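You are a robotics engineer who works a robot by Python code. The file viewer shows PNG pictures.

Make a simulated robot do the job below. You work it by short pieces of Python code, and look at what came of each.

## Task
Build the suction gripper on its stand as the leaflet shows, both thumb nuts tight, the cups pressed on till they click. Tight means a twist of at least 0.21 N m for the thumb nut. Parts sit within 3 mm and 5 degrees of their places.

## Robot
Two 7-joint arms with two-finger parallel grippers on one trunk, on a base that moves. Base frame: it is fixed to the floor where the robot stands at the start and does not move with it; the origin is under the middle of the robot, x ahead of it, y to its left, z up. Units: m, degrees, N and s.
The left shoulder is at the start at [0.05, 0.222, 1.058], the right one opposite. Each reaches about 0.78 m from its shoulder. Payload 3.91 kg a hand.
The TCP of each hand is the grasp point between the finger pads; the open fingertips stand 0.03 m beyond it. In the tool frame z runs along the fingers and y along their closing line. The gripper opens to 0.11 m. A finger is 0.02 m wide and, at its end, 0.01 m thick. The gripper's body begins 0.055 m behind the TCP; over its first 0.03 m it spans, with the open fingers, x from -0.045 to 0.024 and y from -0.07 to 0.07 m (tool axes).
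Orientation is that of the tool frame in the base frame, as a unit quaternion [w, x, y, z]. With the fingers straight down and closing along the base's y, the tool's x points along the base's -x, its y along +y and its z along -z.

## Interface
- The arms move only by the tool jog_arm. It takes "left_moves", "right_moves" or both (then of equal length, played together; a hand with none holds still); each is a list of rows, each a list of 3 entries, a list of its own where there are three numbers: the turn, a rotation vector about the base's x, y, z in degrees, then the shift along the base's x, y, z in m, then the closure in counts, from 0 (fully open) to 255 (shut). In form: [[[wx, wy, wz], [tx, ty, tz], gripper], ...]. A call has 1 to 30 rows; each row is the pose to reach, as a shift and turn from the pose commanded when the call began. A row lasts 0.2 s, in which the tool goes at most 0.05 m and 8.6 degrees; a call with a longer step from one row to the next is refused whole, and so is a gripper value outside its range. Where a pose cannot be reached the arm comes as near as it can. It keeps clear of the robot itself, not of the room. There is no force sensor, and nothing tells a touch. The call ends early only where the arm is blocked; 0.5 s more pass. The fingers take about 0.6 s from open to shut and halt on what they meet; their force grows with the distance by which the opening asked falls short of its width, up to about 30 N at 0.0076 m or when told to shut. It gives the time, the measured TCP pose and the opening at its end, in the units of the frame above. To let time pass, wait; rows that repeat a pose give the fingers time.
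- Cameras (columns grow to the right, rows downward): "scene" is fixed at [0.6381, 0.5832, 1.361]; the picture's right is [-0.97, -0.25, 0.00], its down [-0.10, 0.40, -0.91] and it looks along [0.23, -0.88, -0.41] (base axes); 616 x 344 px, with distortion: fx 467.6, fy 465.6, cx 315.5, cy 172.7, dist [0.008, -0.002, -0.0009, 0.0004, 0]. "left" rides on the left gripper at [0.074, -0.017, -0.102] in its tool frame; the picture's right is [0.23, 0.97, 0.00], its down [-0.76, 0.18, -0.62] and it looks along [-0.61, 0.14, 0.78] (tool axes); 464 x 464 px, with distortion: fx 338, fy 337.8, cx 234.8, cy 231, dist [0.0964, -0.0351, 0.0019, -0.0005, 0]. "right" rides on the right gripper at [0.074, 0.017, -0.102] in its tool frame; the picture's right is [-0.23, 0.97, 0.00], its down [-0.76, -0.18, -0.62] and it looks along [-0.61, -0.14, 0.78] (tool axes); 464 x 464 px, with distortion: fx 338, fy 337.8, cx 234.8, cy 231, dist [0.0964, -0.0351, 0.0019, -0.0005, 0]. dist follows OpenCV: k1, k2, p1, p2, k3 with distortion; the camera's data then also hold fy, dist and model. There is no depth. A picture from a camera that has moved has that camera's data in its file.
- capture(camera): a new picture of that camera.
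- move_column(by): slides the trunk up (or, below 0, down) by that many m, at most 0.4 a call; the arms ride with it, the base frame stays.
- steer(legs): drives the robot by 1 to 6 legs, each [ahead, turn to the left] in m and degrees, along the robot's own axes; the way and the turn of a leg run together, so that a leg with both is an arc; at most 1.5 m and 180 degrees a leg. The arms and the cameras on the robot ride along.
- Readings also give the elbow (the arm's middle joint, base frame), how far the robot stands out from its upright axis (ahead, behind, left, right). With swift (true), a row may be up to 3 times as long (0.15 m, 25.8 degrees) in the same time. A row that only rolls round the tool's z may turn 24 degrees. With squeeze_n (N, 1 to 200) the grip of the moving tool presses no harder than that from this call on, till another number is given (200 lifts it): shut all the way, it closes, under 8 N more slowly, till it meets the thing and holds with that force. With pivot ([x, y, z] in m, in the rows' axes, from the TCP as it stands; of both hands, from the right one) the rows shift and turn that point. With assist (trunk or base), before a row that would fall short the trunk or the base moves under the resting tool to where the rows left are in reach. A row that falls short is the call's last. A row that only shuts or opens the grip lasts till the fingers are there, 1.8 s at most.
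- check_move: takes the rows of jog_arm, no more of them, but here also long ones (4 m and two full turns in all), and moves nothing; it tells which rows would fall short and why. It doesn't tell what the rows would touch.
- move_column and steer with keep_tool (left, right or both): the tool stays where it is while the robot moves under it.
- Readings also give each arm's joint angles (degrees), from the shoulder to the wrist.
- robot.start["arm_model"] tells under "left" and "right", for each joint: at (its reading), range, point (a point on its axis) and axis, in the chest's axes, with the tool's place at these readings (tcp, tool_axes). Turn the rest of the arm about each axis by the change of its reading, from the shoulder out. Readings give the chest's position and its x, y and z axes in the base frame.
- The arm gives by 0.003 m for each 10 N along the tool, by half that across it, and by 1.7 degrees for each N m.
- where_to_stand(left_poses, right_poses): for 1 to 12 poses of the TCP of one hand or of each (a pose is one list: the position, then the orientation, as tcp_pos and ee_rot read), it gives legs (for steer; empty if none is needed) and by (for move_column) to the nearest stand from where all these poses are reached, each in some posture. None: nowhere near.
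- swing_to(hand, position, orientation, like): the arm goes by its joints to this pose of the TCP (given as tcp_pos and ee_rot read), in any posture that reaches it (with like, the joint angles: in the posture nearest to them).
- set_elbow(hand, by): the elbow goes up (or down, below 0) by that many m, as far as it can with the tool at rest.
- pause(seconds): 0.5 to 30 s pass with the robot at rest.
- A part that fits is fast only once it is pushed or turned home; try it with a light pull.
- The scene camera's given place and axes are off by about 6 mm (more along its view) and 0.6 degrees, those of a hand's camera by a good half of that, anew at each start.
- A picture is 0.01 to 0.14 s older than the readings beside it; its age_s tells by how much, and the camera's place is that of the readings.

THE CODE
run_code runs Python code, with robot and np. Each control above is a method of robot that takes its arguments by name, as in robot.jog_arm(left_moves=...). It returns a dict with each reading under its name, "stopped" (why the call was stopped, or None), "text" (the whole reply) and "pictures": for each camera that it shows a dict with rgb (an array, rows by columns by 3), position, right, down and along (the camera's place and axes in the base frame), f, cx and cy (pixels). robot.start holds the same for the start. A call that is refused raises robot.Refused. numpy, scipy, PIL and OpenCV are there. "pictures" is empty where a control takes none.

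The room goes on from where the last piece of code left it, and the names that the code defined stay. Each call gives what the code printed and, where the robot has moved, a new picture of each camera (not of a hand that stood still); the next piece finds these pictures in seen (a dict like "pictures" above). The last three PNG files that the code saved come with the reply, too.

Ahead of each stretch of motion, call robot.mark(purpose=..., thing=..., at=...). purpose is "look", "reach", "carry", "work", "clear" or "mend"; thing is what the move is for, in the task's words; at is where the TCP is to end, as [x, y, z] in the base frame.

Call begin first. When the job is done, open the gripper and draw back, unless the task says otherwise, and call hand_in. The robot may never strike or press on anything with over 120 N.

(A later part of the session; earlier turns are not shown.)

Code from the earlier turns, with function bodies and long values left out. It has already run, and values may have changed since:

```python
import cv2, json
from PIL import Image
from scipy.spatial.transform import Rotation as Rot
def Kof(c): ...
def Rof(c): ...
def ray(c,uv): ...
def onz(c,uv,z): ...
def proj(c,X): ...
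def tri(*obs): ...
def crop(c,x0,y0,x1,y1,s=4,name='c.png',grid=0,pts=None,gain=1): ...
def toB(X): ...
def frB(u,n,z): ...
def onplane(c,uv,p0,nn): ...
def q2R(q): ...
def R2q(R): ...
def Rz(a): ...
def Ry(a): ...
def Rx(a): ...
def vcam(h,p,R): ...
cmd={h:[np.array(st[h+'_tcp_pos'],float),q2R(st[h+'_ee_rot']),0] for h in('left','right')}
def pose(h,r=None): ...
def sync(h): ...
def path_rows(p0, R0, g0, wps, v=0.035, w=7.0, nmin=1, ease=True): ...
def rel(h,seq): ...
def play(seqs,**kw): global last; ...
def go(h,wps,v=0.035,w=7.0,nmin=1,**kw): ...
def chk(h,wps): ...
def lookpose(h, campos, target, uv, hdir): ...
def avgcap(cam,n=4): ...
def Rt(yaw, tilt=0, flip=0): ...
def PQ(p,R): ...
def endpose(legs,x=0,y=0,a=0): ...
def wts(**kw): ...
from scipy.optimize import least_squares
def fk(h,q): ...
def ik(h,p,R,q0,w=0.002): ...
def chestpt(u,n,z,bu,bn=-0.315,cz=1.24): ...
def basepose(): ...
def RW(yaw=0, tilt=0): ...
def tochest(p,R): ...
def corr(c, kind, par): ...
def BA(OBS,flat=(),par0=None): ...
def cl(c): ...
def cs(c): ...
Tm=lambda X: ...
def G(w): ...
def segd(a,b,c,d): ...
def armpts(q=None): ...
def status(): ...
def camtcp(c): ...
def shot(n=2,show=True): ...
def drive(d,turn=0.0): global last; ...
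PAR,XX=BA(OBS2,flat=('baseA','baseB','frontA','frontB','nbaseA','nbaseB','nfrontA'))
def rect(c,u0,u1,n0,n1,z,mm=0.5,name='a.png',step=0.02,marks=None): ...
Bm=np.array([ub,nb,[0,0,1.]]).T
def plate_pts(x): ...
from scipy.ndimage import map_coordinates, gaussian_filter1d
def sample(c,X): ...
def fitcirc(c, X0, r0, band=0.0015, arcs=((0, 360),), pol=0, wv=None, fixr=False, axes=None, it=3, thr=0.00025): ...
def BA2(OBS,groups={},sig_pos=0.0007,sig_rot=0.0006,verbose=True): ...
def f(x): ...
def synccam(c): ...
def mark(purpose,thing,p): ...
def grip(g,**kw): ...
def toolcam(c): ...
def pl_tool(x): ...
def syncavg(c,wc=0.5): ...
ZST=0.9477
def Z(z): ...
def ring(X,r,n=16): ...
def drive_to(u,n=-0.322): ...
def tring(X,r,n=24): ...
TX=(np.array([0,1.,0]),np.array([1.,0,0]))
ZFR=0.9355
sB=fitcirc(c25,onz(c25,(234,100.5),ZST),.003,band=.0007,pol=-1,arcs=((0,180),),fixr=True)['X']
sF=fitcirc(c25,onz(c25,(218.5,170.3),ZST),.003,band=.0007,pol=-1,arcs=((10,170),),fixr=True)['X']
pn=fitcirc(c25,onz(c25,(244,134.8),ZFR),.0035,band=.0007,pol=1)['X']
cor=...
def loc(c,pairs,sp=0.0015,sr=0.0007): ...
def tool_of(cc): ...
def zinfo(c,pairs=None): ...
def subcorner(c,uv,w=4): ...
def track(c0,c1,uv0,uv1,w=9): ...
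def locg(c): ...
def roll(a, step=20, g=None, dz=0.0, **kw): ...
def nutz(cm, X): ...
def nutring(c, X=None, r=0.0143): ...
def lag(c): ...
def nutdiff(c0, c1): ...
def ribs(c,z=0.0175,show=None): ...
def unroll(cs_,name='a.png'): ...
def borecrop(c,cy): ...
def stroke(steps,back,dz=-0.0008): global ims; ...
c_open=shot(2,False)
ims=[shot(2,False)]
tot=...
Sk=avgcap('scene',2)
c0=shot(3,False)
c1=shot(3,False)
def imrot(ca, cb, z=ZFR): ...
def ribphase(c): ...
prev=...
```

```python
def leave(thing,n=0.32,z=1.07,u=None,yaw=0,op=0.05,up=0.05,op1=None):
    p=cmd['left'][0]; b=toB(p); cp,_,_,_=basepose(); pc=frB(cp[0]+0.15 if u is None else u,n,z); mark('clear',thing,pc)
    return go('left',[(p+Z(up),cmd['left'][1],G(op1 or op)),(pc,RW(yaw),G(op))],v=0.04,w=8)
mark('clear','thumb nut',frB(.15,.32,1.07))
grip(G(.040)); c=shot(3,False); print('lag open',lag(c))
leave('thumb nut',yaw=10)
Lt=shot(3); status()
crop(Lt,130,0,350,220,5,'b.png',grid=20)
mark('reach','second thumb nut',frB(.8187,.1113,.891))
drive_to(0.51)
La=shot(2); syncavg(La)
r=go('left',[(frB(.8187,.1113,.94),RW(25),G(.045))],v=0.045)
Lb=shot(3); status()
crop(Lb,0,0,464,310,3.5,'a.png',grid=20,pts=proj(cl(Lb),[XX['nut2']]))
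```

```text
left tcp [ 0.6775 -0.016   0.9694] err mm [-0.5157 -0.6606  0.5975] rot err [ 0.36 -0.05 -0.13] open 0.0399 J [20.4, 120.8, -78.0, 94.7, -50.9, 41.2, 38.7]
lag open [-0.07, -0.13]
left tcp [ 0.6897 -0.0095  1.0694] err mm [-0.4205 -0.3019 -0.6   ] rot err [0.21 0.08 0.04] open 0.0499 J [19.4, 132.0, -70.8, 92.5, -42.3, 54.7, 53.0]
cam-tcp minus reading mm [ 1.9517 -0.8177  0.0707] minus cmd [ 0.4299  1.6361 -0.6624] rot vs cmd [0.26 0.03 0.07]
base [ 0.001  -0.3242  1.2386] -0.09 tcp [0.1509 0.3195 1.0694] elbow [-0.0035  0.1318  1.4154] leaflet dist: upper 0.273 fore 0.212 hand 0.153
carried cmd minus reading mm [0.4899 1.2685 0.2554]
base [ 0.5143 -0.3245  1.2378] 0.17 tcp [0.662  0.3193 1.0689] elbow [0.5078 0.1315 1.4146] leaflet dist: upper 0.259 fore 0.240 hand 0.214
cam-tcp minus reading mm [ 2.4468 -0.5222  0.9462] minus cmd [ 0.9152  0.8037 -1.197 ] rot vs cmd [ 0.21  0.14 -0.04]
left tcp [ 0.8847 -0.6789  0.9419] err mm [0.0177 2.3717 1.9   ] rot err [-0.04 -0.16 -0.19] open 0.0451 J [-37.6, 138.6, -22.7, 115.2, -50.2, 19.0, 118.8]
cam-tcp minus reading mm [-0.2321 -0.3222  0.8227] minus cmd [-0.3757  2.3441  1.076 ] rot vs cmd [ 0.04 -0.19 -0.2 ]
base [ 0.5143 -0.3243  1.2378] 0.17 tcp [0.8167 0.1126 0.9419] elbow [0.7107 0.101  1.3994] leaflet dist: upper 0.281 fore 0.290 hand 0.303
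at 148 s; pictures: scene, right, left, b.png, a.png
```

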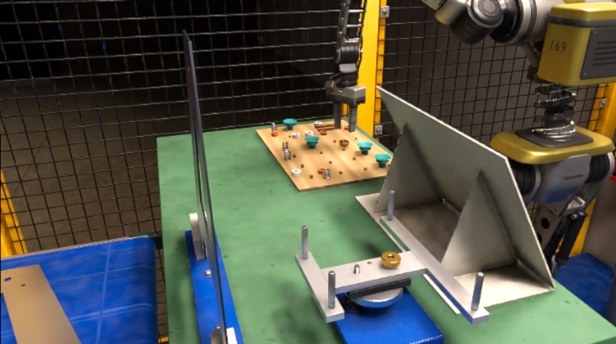

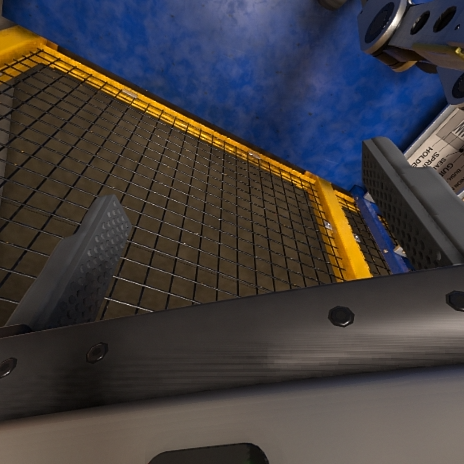

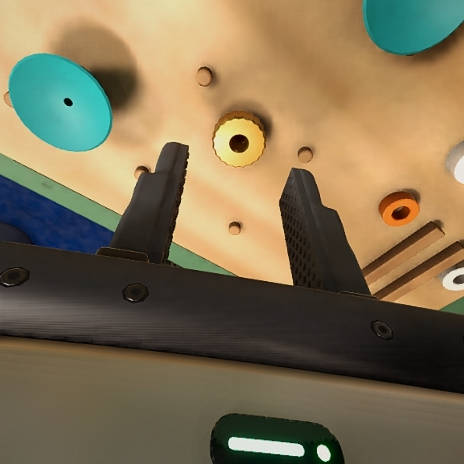

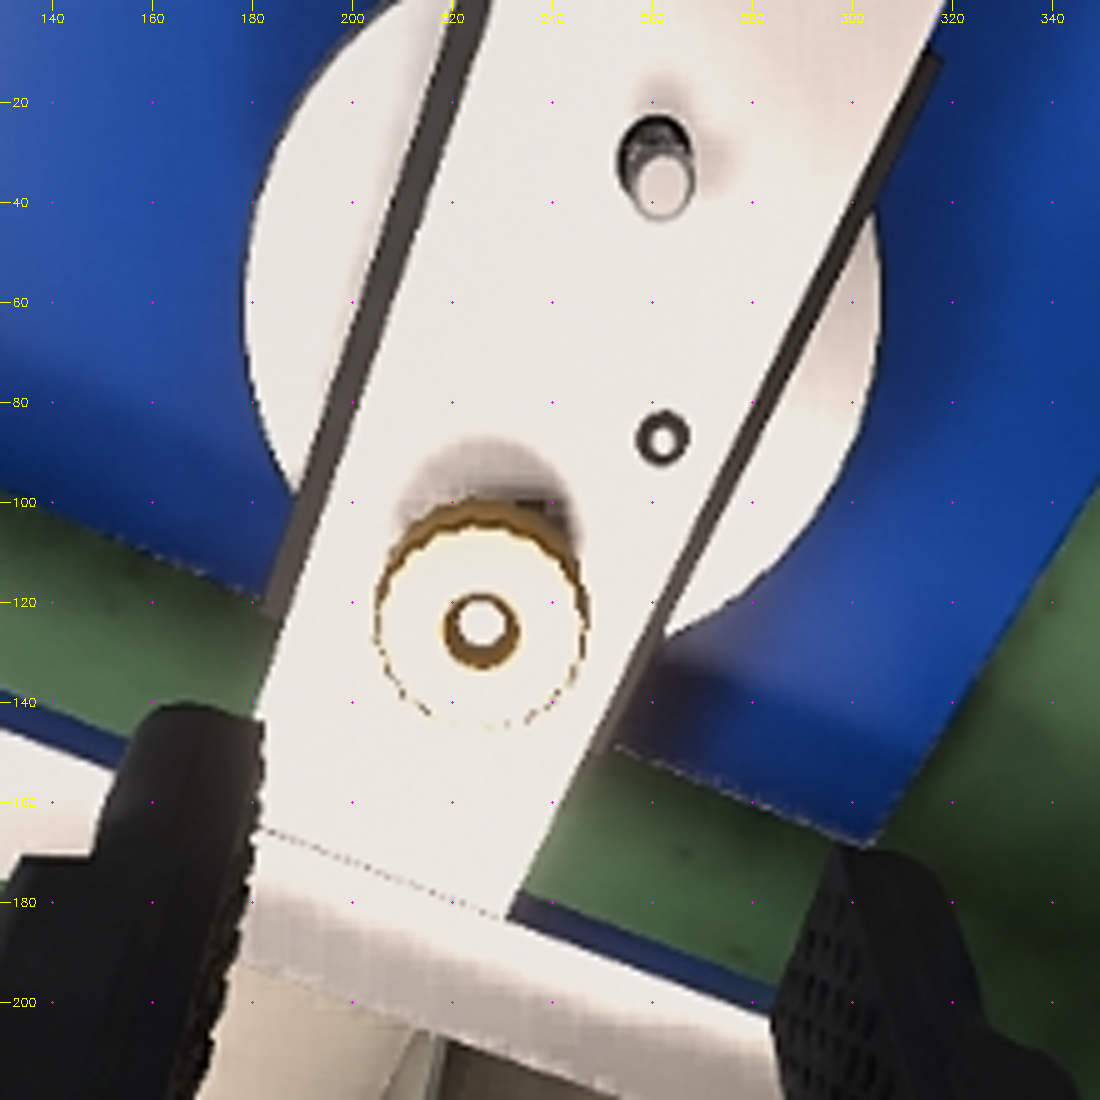

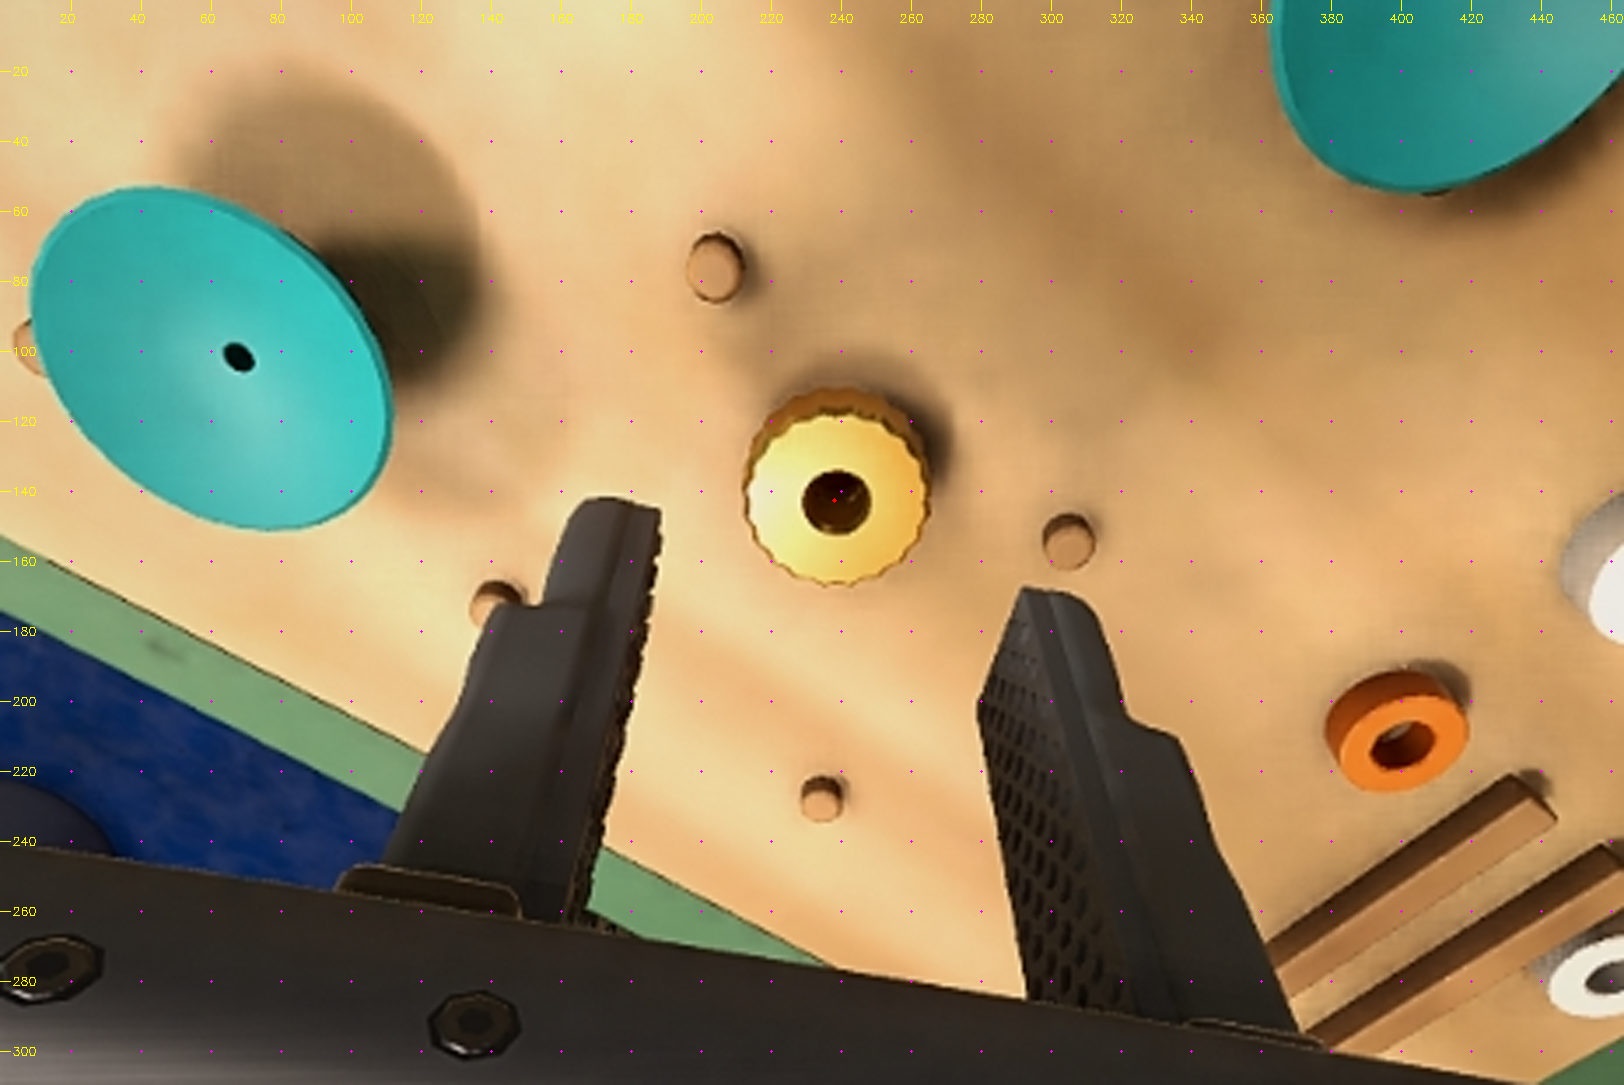

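```python
cb=cl(Lb); o=fitcirc(cb,XX['nut2'],.0053,band=.0015,pol=1); Xn=o['X']; print(toB(Xn),o['r']*2e3,o['inl'])
synccam(Lb); Rg=RW(25); pg=Xn.copy(); pg[2]=0.8905
r=go('left',[(pg,Rg,G(.039))],v=0.02)
Lc=shot(2); cc=cl(Lc); o=fitcirc(cc,Xn,.0053,band=.002,pol=1,fixr=True); p,R=camtcp(Lc); e=R.T@(o['X']-p); print('nut in tool',e*1e3,o['inl'])
crop(Lc,170,110,320,250,7,'a.png',grid=20,pts=o['pts'])
```

```text
[0.8194 0.1111 0.8714] 10.717972895756153 1.0
left tcp [ 0.8844 -0.6853  0.89  ] err mm [-0.5321 -3.3588 -0.5   ] rot err [-0.07  0.36  0.07] open 0.039 J [-51.1, 137.4, -16.8, 109.7, -50.3, 13.5, 120.1]
cam-tcp minus reading mm [ 0.2158  0.4882 -0.0592] minus cmd [-0.0029 -3.4302 -0.443 ] rot vs cmd [-0.12  0.25 -0.04]
nut in tool [ 1.556  -1.3194 18.6981] 0.9166666666666666
at 149 s; pictures: scene, left, a.png
```

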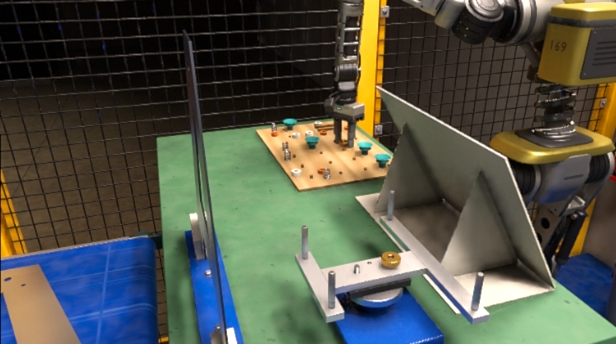

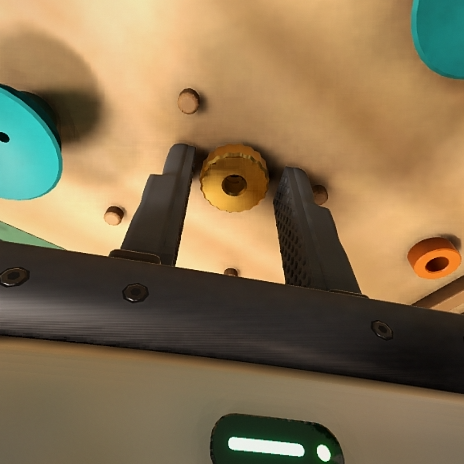

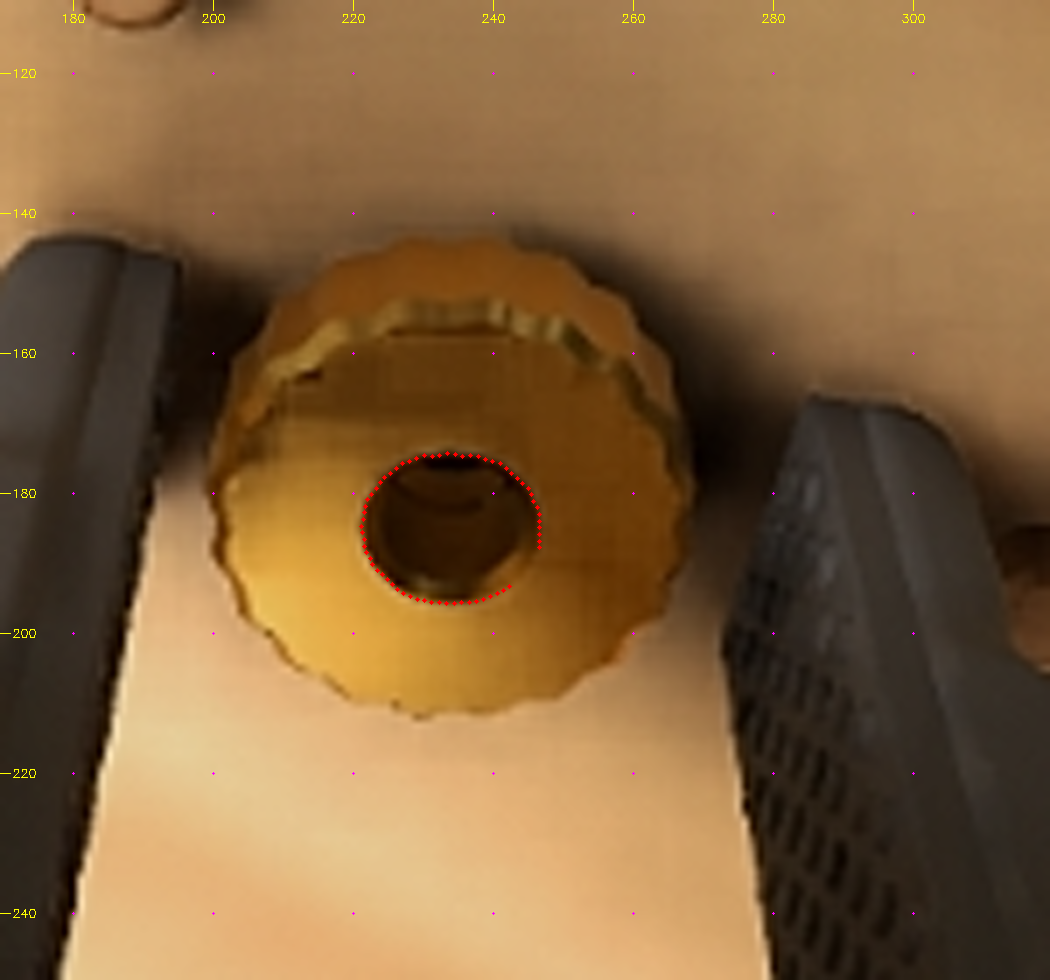

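```python
def syncpart(c,k=0.4):
    p,R=camtcp(c); p2,R2=pose('left'); m=(p+p2)/2
    cmd['left'][0]=cmd['left'][0]+k*(m-cmd['left'][0])
    cmd['left'][1]=Rot.from_rotvec(k*Rot.from_matrix(R@cmd['left'][1].T).as_rotvec()).as_matrix()@cmd['left'][1]
pg=cmd['left'][0]+R@np.array([e[0]-0.0002,e[1]-0.00035,0])
r=play({'left':[(pg,Rg,G(.039)),(pg,Rg,255)]})
Ld=shot(2); zN=(camtcp(Ld)[0][2]+pose('left')[0][2])/2-0.8714
mark('carry','second thumb nut',sB+Z(.03))
assert 0.025<r['left_opening']<0.032
r=go('left',[(pg+Z(.05),Rg,255),(frB(.66,.355,1.07),RW(40),255)],v=0.045)
Le=shot(3); syncpart(Le)
o=fitcirc(toolcam(Le),[0.0003,0.0003,zN],.0053,band=.0012,pol=1,axes=TX,arcs=((150,390),)); print(o['X']*1e3,o['r']*2e3,o['inl']); tN=o['X'].copy()
crop(Le,180,125,300,235,7,'b.png',pts=o['pts'])
drive_to(0.0)
Lf=shot(2); syncpart(Lf,0.5); NH=0.0145
RN=RW(112); ph=sB+Z(0.004+NH)-RN@tN
r=go('left',[(ph+Z(.02),RW(95),255),(ph,RN,255)],v=0.03,w=8)
Lg=shot(3); status(); print([l for l in r['text'].split('\n') if 'allow' in l])
crop(Lg,40,0,420,300,4,'a.png',grid=20,pts=proj(cl(Lg),[sF,pn]+list(cor.values())))
```

```text
left tcp [ 0.8841 -0.6828  0.889 ] err mm [-0.1187 -2.8878 -1.4989] rot err [-0.07  0.36  0.07] open 0.0285 J [-50.9, 137.3, -17.3, 110.0, -50.4, 13.2, 120.0]
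cam-tcp minus reading mm [ 1.4566 -0.2169 -2.1753] minus cmd [ 0.471  -1.529   0.6706] rot vs cmd [-0.1   0.34 -0.03]
left tcp [ 0.9988 -0.4173  1.0696] err mm [-1.5079 -2.873  -0.4   ] rot err [-0.18  0.44  0.24] open 0.0285 J [13.3, 128.5, -70.3, 82.4, -34.5, 56.7, 74.7]
cam-tcp minus reading mm [-0.1489  0.3047  0.3483] minus cmd [-1.2593 -3.1032 -0.7486] rot vs cmd [-0.25  0.3   0.15]
[ 0.2671  0.2725 18.6847] 10.793518969321457 1.0
carried cmd minus reading mm [0.4167 2.5046 2.1479]
base [-0.0011 -0.3245  1.2383] -0.09 tcp [0.15   0.3513 1.0679] elbow [0.0174 0.1423 1.4059] leaflet dist: upper 0.264 fore 0.227 hand 0.185
cam-tcp minus reading mm [ 0.6018  0.3742 -1.6703] minus cmd [ 0.1168 -2.0284 -0.4803] rot vs cmd [-0.11 -0.    0.18]
left tcp [0.7224 0.0144 0.9848] err mm [-1.318  -1.0768 -0.0847] rot err [-0.07 -0.22 -0.16] open 0.0285 J [-7.7, 120.8, -69.2, 78.9, -14.8, 43.1, 133.6]
cam-tcp minus reading mm [-0.5571  0.8395 -1.006 ] minus cmd [-0.3864 -0.6996  0.9237] rot vs cmd [-0.12 -0.2  -0.08]
base [-0.0019 -0.3258  1.238 ] -0.09 tcp [0.149  0.3599 0.9848] elbow [0.0742 0.1615 1.3721] leaflet dist: upper 0.237 fore 0.181 hand 0.193
["left joints allow a turn about the tool's z of: [330.0, -80.0]"]
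at 158 s; pictures: scene, right, left, b.png, a.png
```

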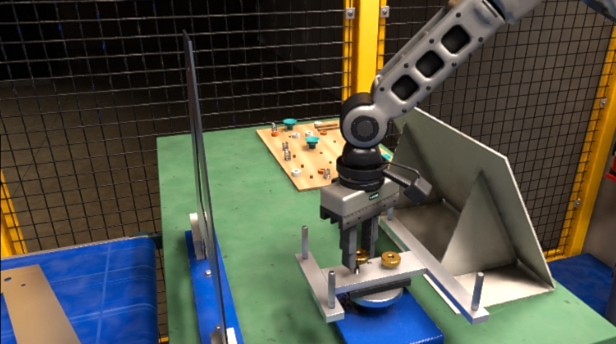

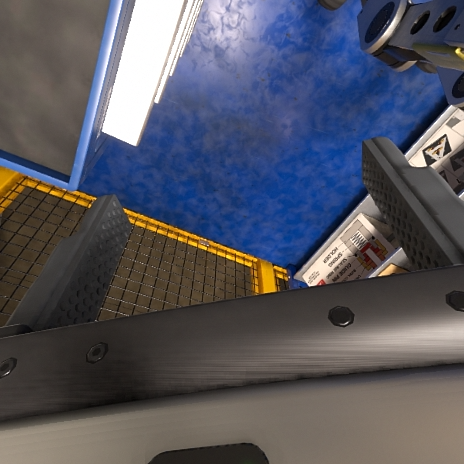

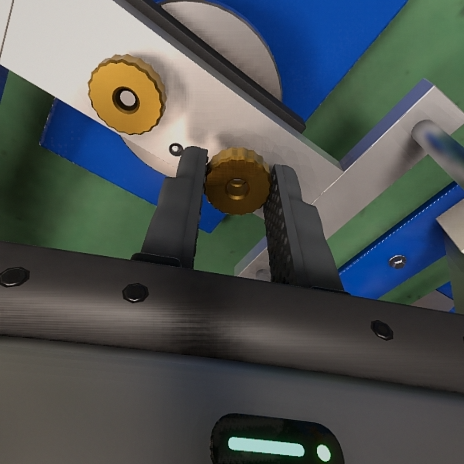

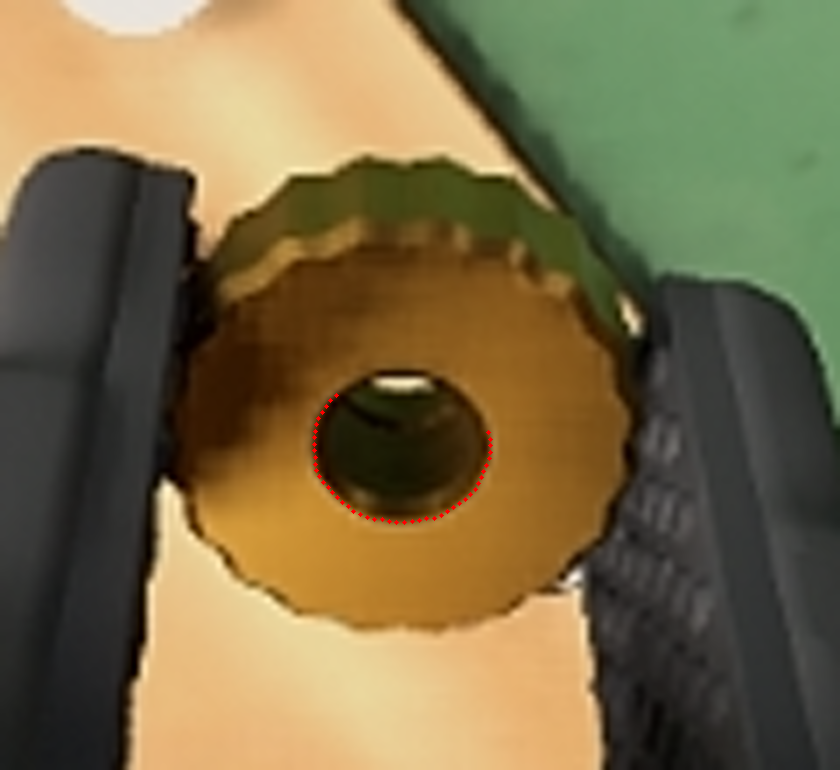

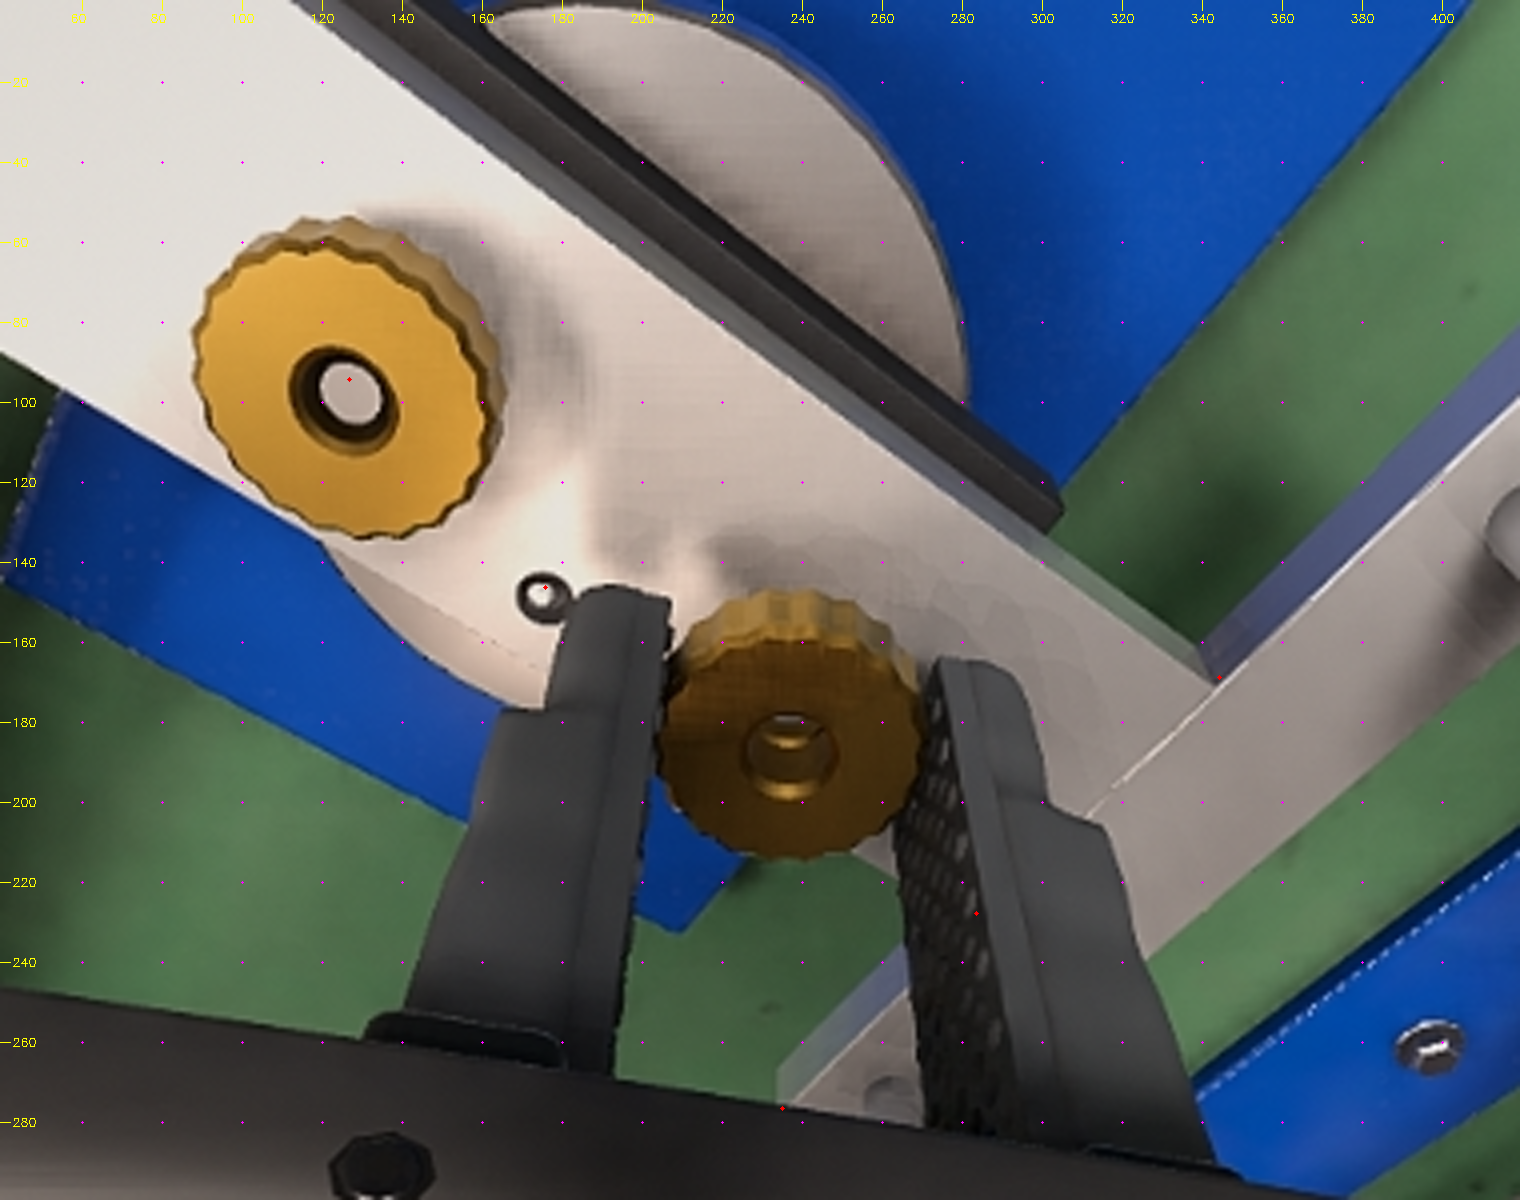

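```python
cg=cl(Lg)
u1=fitcirc(cg,onz(cg,(127.3,97.8),ZST),.003,band=.0008,pol=-1)['uv']; u2=fitcirc(cg,onz(cg,(175,148.8),ZFR),.0035,band=.0008,pol=1,arcs=((100,330),),fixr=True)['uv']; print(u1,u2)
KK=[sF,pn,cor['BL']]; UVg=[u1,u2,(343.8,170.8)]
cg=loc(cg,list(zip(KK,UVg)))
p,R=tool_of(cg); d=sB-(p+R@(tN+Z(NH))); print('stud minus nut bottom',Bm.T@d*1e3,'true-cmd',Bm.T@(p-cmd['left'][0])*1e3)
dz=(0.9543+tN[2]-0.002)-p[2]; print(dz)
p1=cmd['left'][0]+np.r_[d[:2],0]
mark('work','second thumb nut',p1+Z(dz))
r=go('left',[(p1-Z(.002),RN,255),(p1+Z(dz),RN,255)],v=0.003)
Lh=shot(3); zinfo(Lh)
ch=cl(Lh); ch=loc(ch,list(zip(KK,track(Lg,Lh,UVg,proj(ch,KK),6))),sp=.003); p,R=tool_of(ch); print('true tcp',toB(p),'true-cmd',Bm.T@(p-cmd['left'][0])*1e3,'nut top',toB(p+R@tN))
a=np.hstack([crop(Lg,195,135,280,220,9,None,gain=1.3),crop(Lh,195,135,280,220,9,None,gain=1.3)]); Image.fromarray(a).save('b.png')
```

```text
[127.2678  97.9625] [175.7766 149.3001]
loc shift [-1.0626 -0.7089 -0.2806] [ 0.0045  0.0003 -0.008 ] res [-0.  -0.   0.  -0.4 -0.   0.4]
stud minus nut bottom [ 0.5712  1.3632 -4.6398] true-cmd [-0.6933 -1.4221  0.6405]
-0.014540495199962256
left tcp [0.7252 0.0151 0.9728] err mm [ 0.0299 -0.6528  2.4557] rot err [-0.29 -0.15 -0.16] open 0.0284 J [-8.7, 118.6, -68.2, 77.3, -15.3, 42.4, 133.7]
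cam-tcp minus reading mm [-0.5911  0.1888  0.0351] minus cmd [ 0.6236 -0.8339  2.4237] rot vs cmd [-0.09 -0.26 -0.17]
z cmd 0.9703 cam 0.9728 read 0.9728
loc shift [-0.9617 -1.2282 -0.0563] [ 0.0025 -0.0018 -0.0071] res [-0.1 -0.2  0.2 -0.1 -0.1  0.3]
true tcp [0.1495 0.3618 0.9727] true-cmd [ 0.0812 -1.1709  2.3685] nut top [0.1492 0.362  0.954 ]
at 160 s; pictures: scene, left, b.png
```

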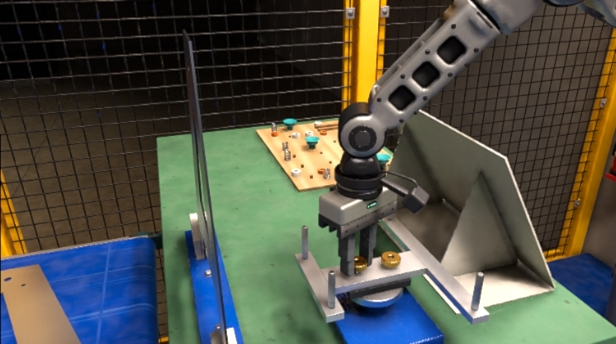

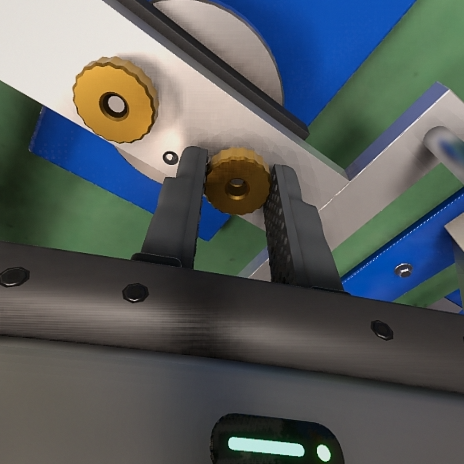

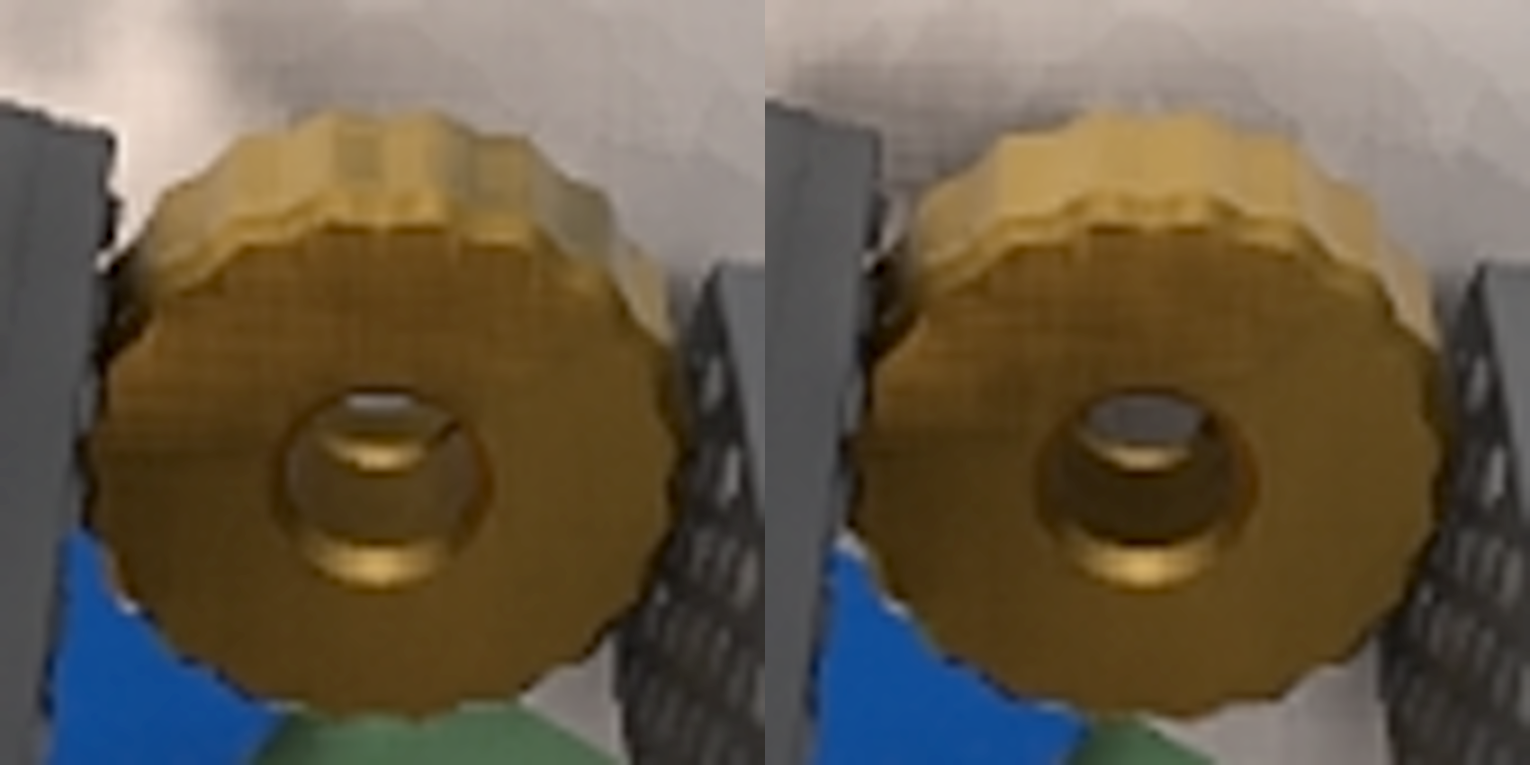

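```python
ends=[]
for k in range(4):
    if k: grip(G(.038)); roll(-320,step=23,dz=0.0003 if k>1 else 0.0); grip(255)
    r=roll(320,step=23,dz=0 if k==0 else -0.0009); c=shot(3,False); ends.append(c); lg=lag(c); print('  stroke',k+1,'lag',lg)
    if r['stopped'] or (k>0 and np.mean(lg)>0.5): break
status()
a=np.hstack([crop(c,222,172,252,205,14,None,gain=1.7,grid=5) for c in ends]); Image.fromarray(a).save('b.png')
Sk=avgcap('scene',2); crop(Sk,290,195,500,330,5,'c.png',gain=1.2,pts=[(304.3,227),(480.3,273.5),(331.3,272.7)])
```

```text
left tcp [0.7238 0.0161 0.9709] err mm [-1.3701  0.3472  0.5557] rot err [ 0.13 -0.34  0.  ] open 0.0284 J [49.1, 113.1, -88.3, 77.7, -64.3, 59.0, -160.1]
  stroke 1 lag [0.27, 0.0]
left tcp [0.7249 0.0129 0.9706] err mm [-0.2701 -2.8528  0.2557] rot err [-0.13  0.22 -0.23] open 0.0384 J [49.1, 112.7, -88.3, 77.4, -64.0, 59.4, -160.5]
left tcp [0.7247 0.0141 0.9713] err mm [-0.4701 -1.6528  0.9557] rot err [0.   0.   0.31] open 0.0384 J [-7.5, 118.4, -68.4, 77.7, -17.1, 42.3, 135.5]
left tcp [0.725  0.0143 0.9716] err mm [-0.1701 -1.4528  1.2557] rot err [0.   0.   0.31] open 0.0291 J [-7.5, 118.4, -68.4, 77.6, -17.1, 42.3, 135.4]
left tcp [0.725  0.0148 0.9686] err mm [-0.1701 -0.9528 -0.8443] rot err [-0.01  0.11 -0.11] open 0.0291 J [49.9, 112.7, -88.9, 77.3, -64.6, 59.4, -160.2]
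  stroke 2 lag [0.07, -0.11]
left tcp [0.7253 0.0125 0.969 ] err mm [ 0.1299 -3.2528 -0.4443] rot err [-0.01  0.23 -0.11] open 0.0382 J [49.9, 112.6, -88.7, 77.3, -64.6, 59.5, -160.1]
left tcp [0.7241 0.0144 0.97  ] err mm [-1.0701 -1.3528  0.2557] rot err [0.   0.   0.31] open 0.0382 J [-6.9, 117.8, -68.3, 77.3, -18.4, 42.5, 136.2]
left tcp [0.7243 0.0144 0.9699] err mm [-0.8701 -1.3528  0.1557] rot err [-0.11  0.03  0.31] open 0.0287 J [-6.8, 117.8, -68.3, 77.2, -18.4, 42.5, 136.2]
left tcp [0.7248 0.0155 0.968 ] err mm [-0.3701 -0.2528 -0.8443] rot err [ 0.01 -0.11 -0.34] open 0.0286 J [49.7, 112.7, -89.0, 77.4, -64.4, 59.0, -160.7]
  stroke 3 lag [-0.37, -0.34]
left tcp [0.7237 0.0133 0.968 ] err mm [-1.4701 -2.4528 -0.8443] rot err [ 0.    0.   -0.11] open 0.0376 J [49.5, 112.8, -88.9, 77.7, -64.5, 58.8, -160.1]
left tcp [0.724  0.0137 0.9683] err mm [-1.1701 -2.0528 -0.8443] rot err [-0.14 -0.08  0.06] open 0.0376 J [-6.7, 118.0, -68.4, 77.5, -18.5, 42.4, 136.2]
left tcp [0.7244 0.0151 0.9691] err mm [-0.7701 -0.6528 -0.0443] rot err [-0.14 -0.08  0.06] open 0.0287 J [-6.5, 118.0, -68.6, 77.5, -18.5, 42.4, 136.1]
left tcp [0.7237 0.0153 0.9678] err mm [-1.4701 -0.4528 -0.4443] rot err [ 0.    0.   -0.23] open 0.0287 J [52.5, 112.3, -90.8, 77.1, -65.8, 59.5, -160.1]
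  stroke 4 lag [-0.34, -0.23]
base [-0.0026 -0.3248  1.2389] -0.09 tcp [0.149  0.3615 0.9678] elbow [-0.0269  0.1803  1.2961] leaflet dist: upper 0.208 fore 0.159 hand 0.196
at 187 s; pictures: scene, left, b.png, c.png
```

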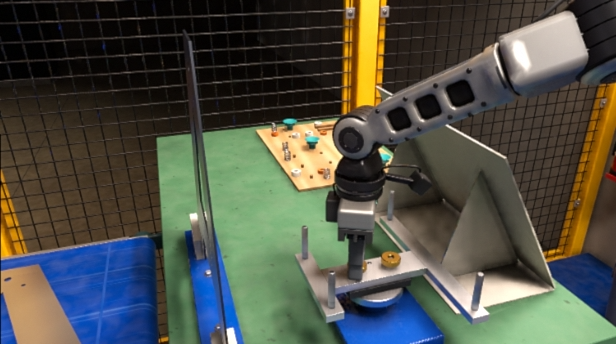

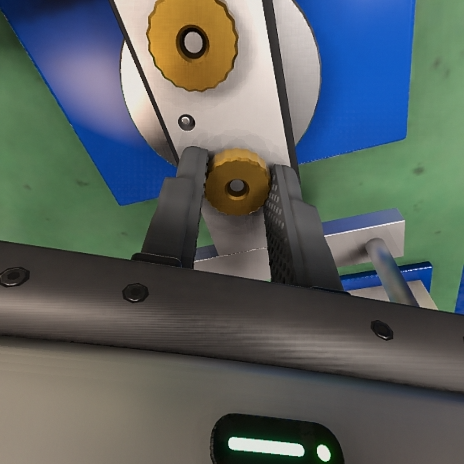

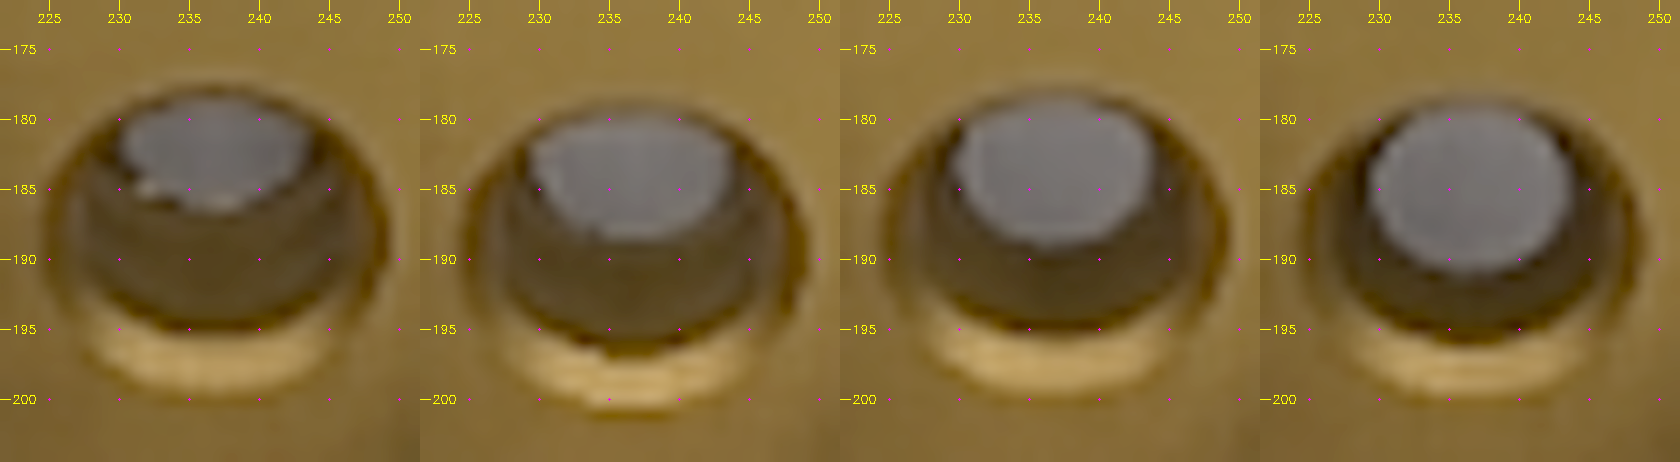

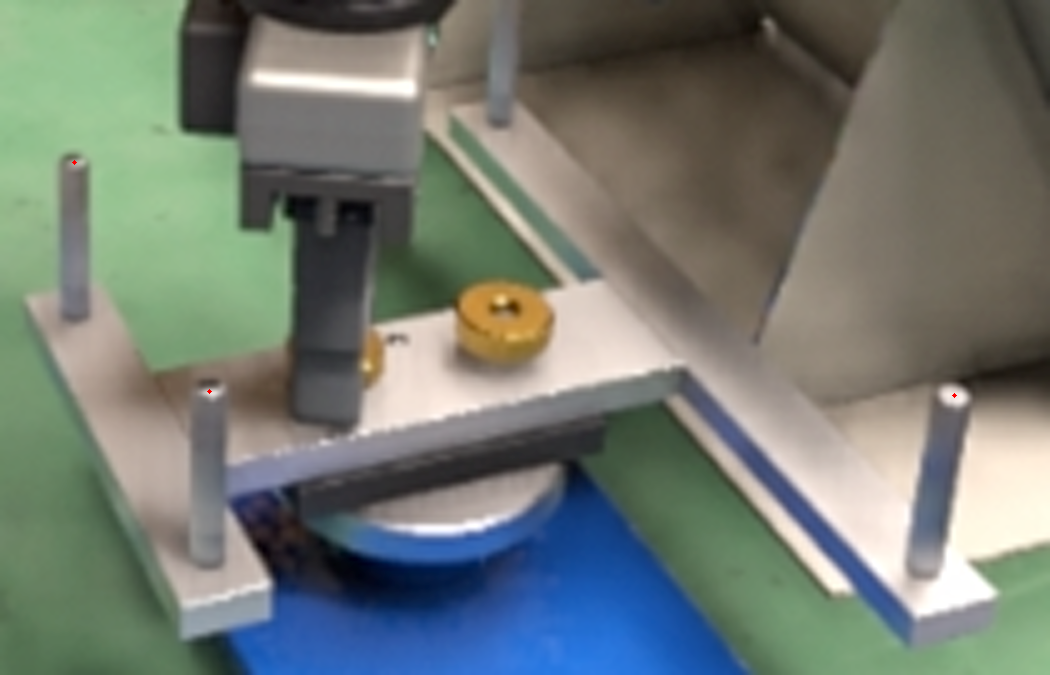

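```python
grip(G(.038)); roll(-320,step=23,dz=0.0006); grip(255)
tot=stroke((225,45,45),0,dz=-0.0006)
Ls=shot(3,False); crop(Ls,222,172,252,205,14,'b.png',gain=1.7,grid=5)
```

```text
left tcp [0.7239 0.0145 0.968 ] err mm [-1.2701 -1.2528 -0.2443] rot err [-0.12  0.11  0.  ] open 0.0384 J [52.4, 112.3, -90.7, 77.1, -65.7, 59.4, -159.9]
left tcp [0.7249 0.0143 0.9695] err mm [-0.2701 -1.4528  0.6557] rot err [0.14 0.08 0.06] open 0.0384 J [-4.7, 117.6, -68.8, 77.4, -21.1, 42.9, 137.9]
left tcp [0.7248 0.0142 0.9696] err mm [-0.3701 -1.5528  0.7557] rot err [0.14 0.08 0.06] open 0.0289 J [-4.6, 117.6, -68.8, 77.4, -21.1, 43.0, 137.8]
left tcp [0.7242 0.0141 0.9694] err mm [-0.9701 -1.6528  0.9776] rot err [ 0.18 -0.15  0.05] open 0.0287 J [38.2, 113.1, -84.0, 77.8, -57.7, 54.9, -67.5]
   turned 225 lag [0.06, 0.05]
left tcp [0.7236 0.0155 0.9683] err mm [-1.5701 -0.2528 -0.038 ] rot err [-0.01  0.26  0.29] open 0.0286 J [47.0, 112.4, -88.1, 77.2, -62.7, 57.9, -110.6]
   turned 270 lag [0.39, 0.29]
left tcp [0.725  0.0147 0.9698] err mm [-0.1701 -1.0528  1.5464] rot err [-0.11 -0.01  0.17] open 0.0287 J [51.1, 112.3, -89.9, 76.9, -64.9, 59.4, -155.1]
   turned 315 lag [0.15, 0.17]
at 196 s; pictures: scene, left, a.png, c.png, b.png
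```

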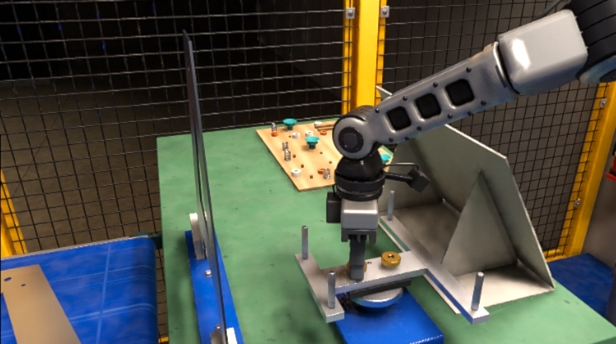

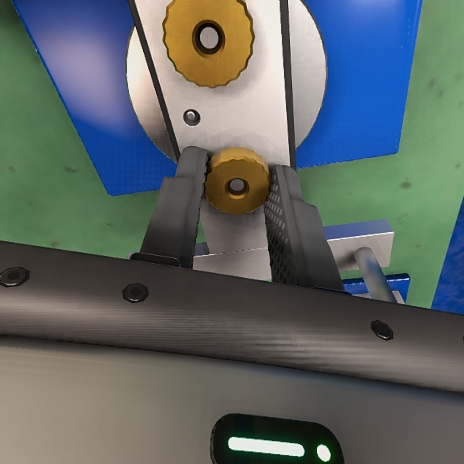

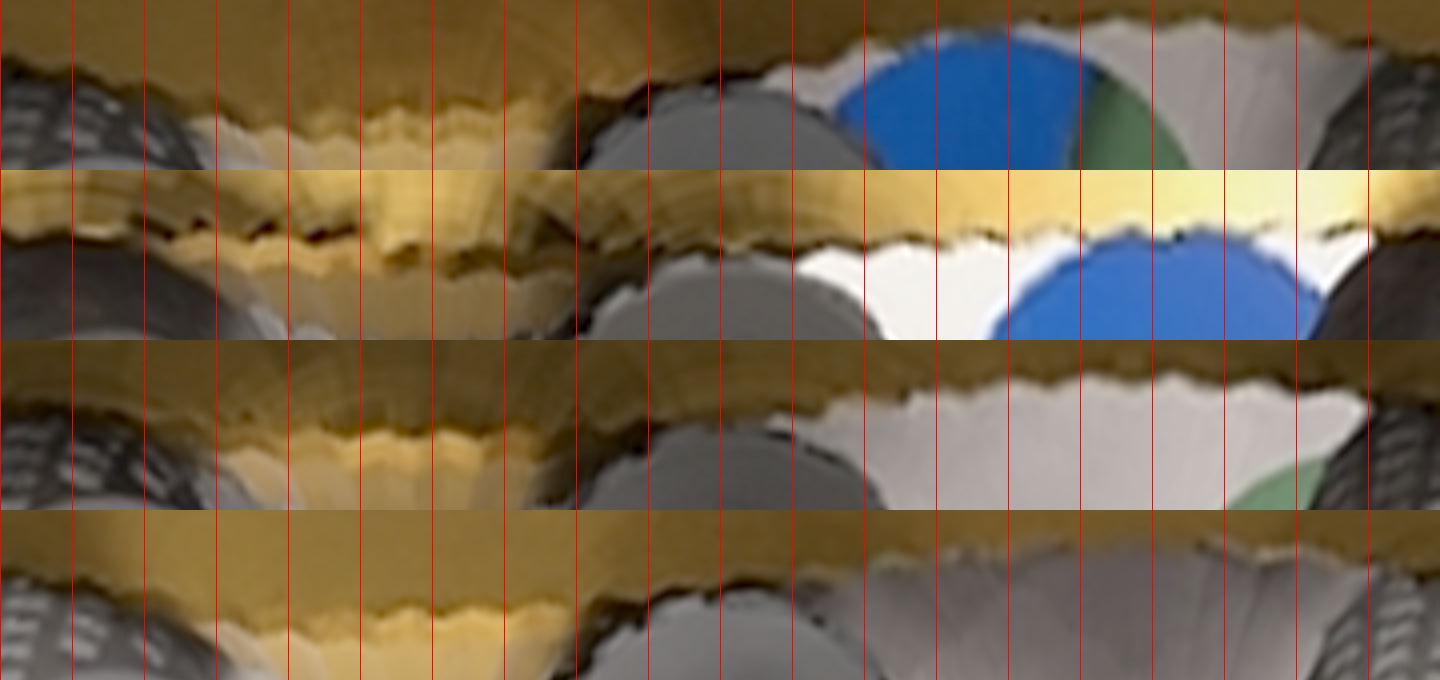

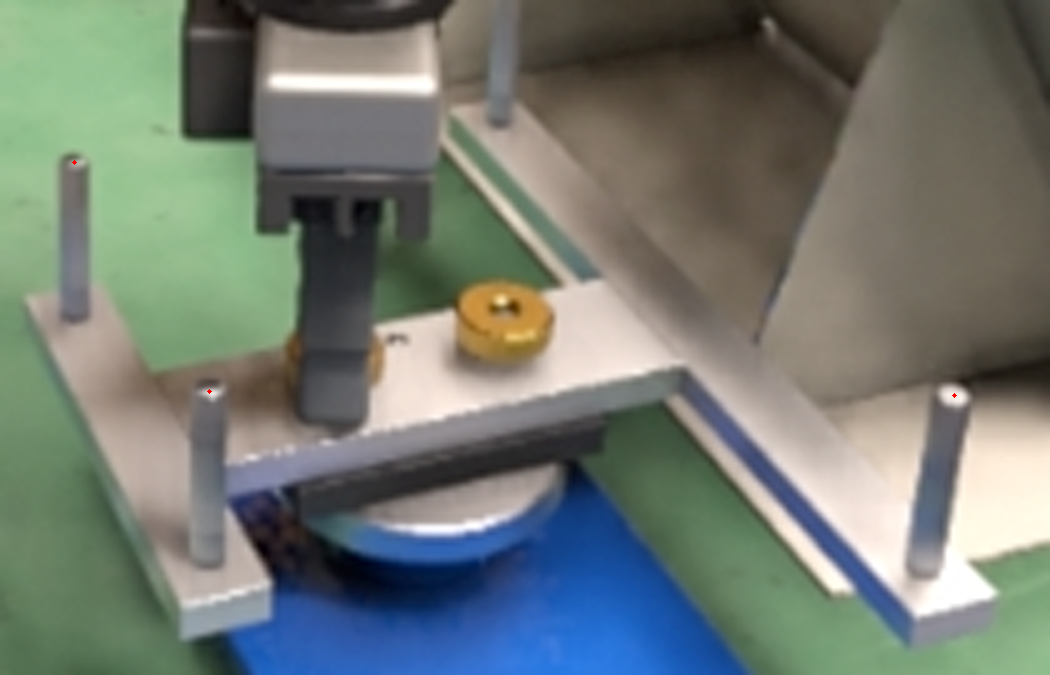

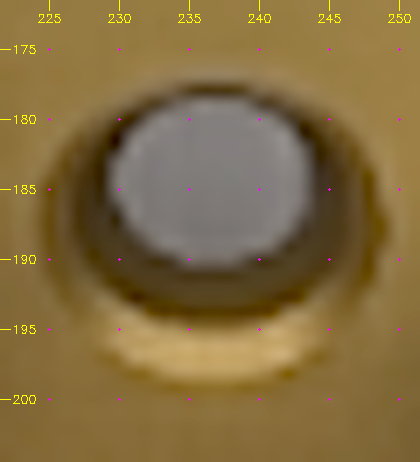

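```python
cs_=[Ls]; lags=[]
for k in range(4):
    r=roll(1.0); c=shot(3,False); cs_.append(c); lags.append(np.mean(lag(c))); print('   lag',lag(c))
    if lags[-1]>0.55: break
unroll(cs_)
```

```text
left tcp [0.725  0.0146 0.9698] err mm [-0.1701 -1.1528  1.5464] rot err [0.1  0.24 0.02] open 0.0286 J [51.0, 112.3, -89.8, 77.1, -65.1, 59.5, -155.9]
   lag [0.23, 0.02]
left tcp [0.7248 0.0147 0.9698] err mm [-0.3701 -1.0528  1.5464] rot err [-0.12  0.11  0.22] open 0.0285 J [51.3, 112.4, -90.0, 77.0, -64.9, 59.4, -157.2]
   lag [0.19, 0.22]
left tcp [0.7249 0.0146 0.9698] err mm [-0.2701 -1.1528  1.5464] rot err [-0.12  0.11  0.18] open 0.0284 J [51.3, 112.4, -90.0, 77.0, -65.0, 59.5, -158.0]
   lag [0.21, 0.18]
left tcp [0.7248 0.0146 0.9698] err mm [-0.3701 -1.1528  1.5464] rot err [0.1  0.24 0.04] open 0.0285 J [51.3, 112.3, -89.9, 77.1, -65.2, 59.6, -159.0]
   lag [0.23, 0.04]
at 198 s; pictures: scene, left, a.png
```

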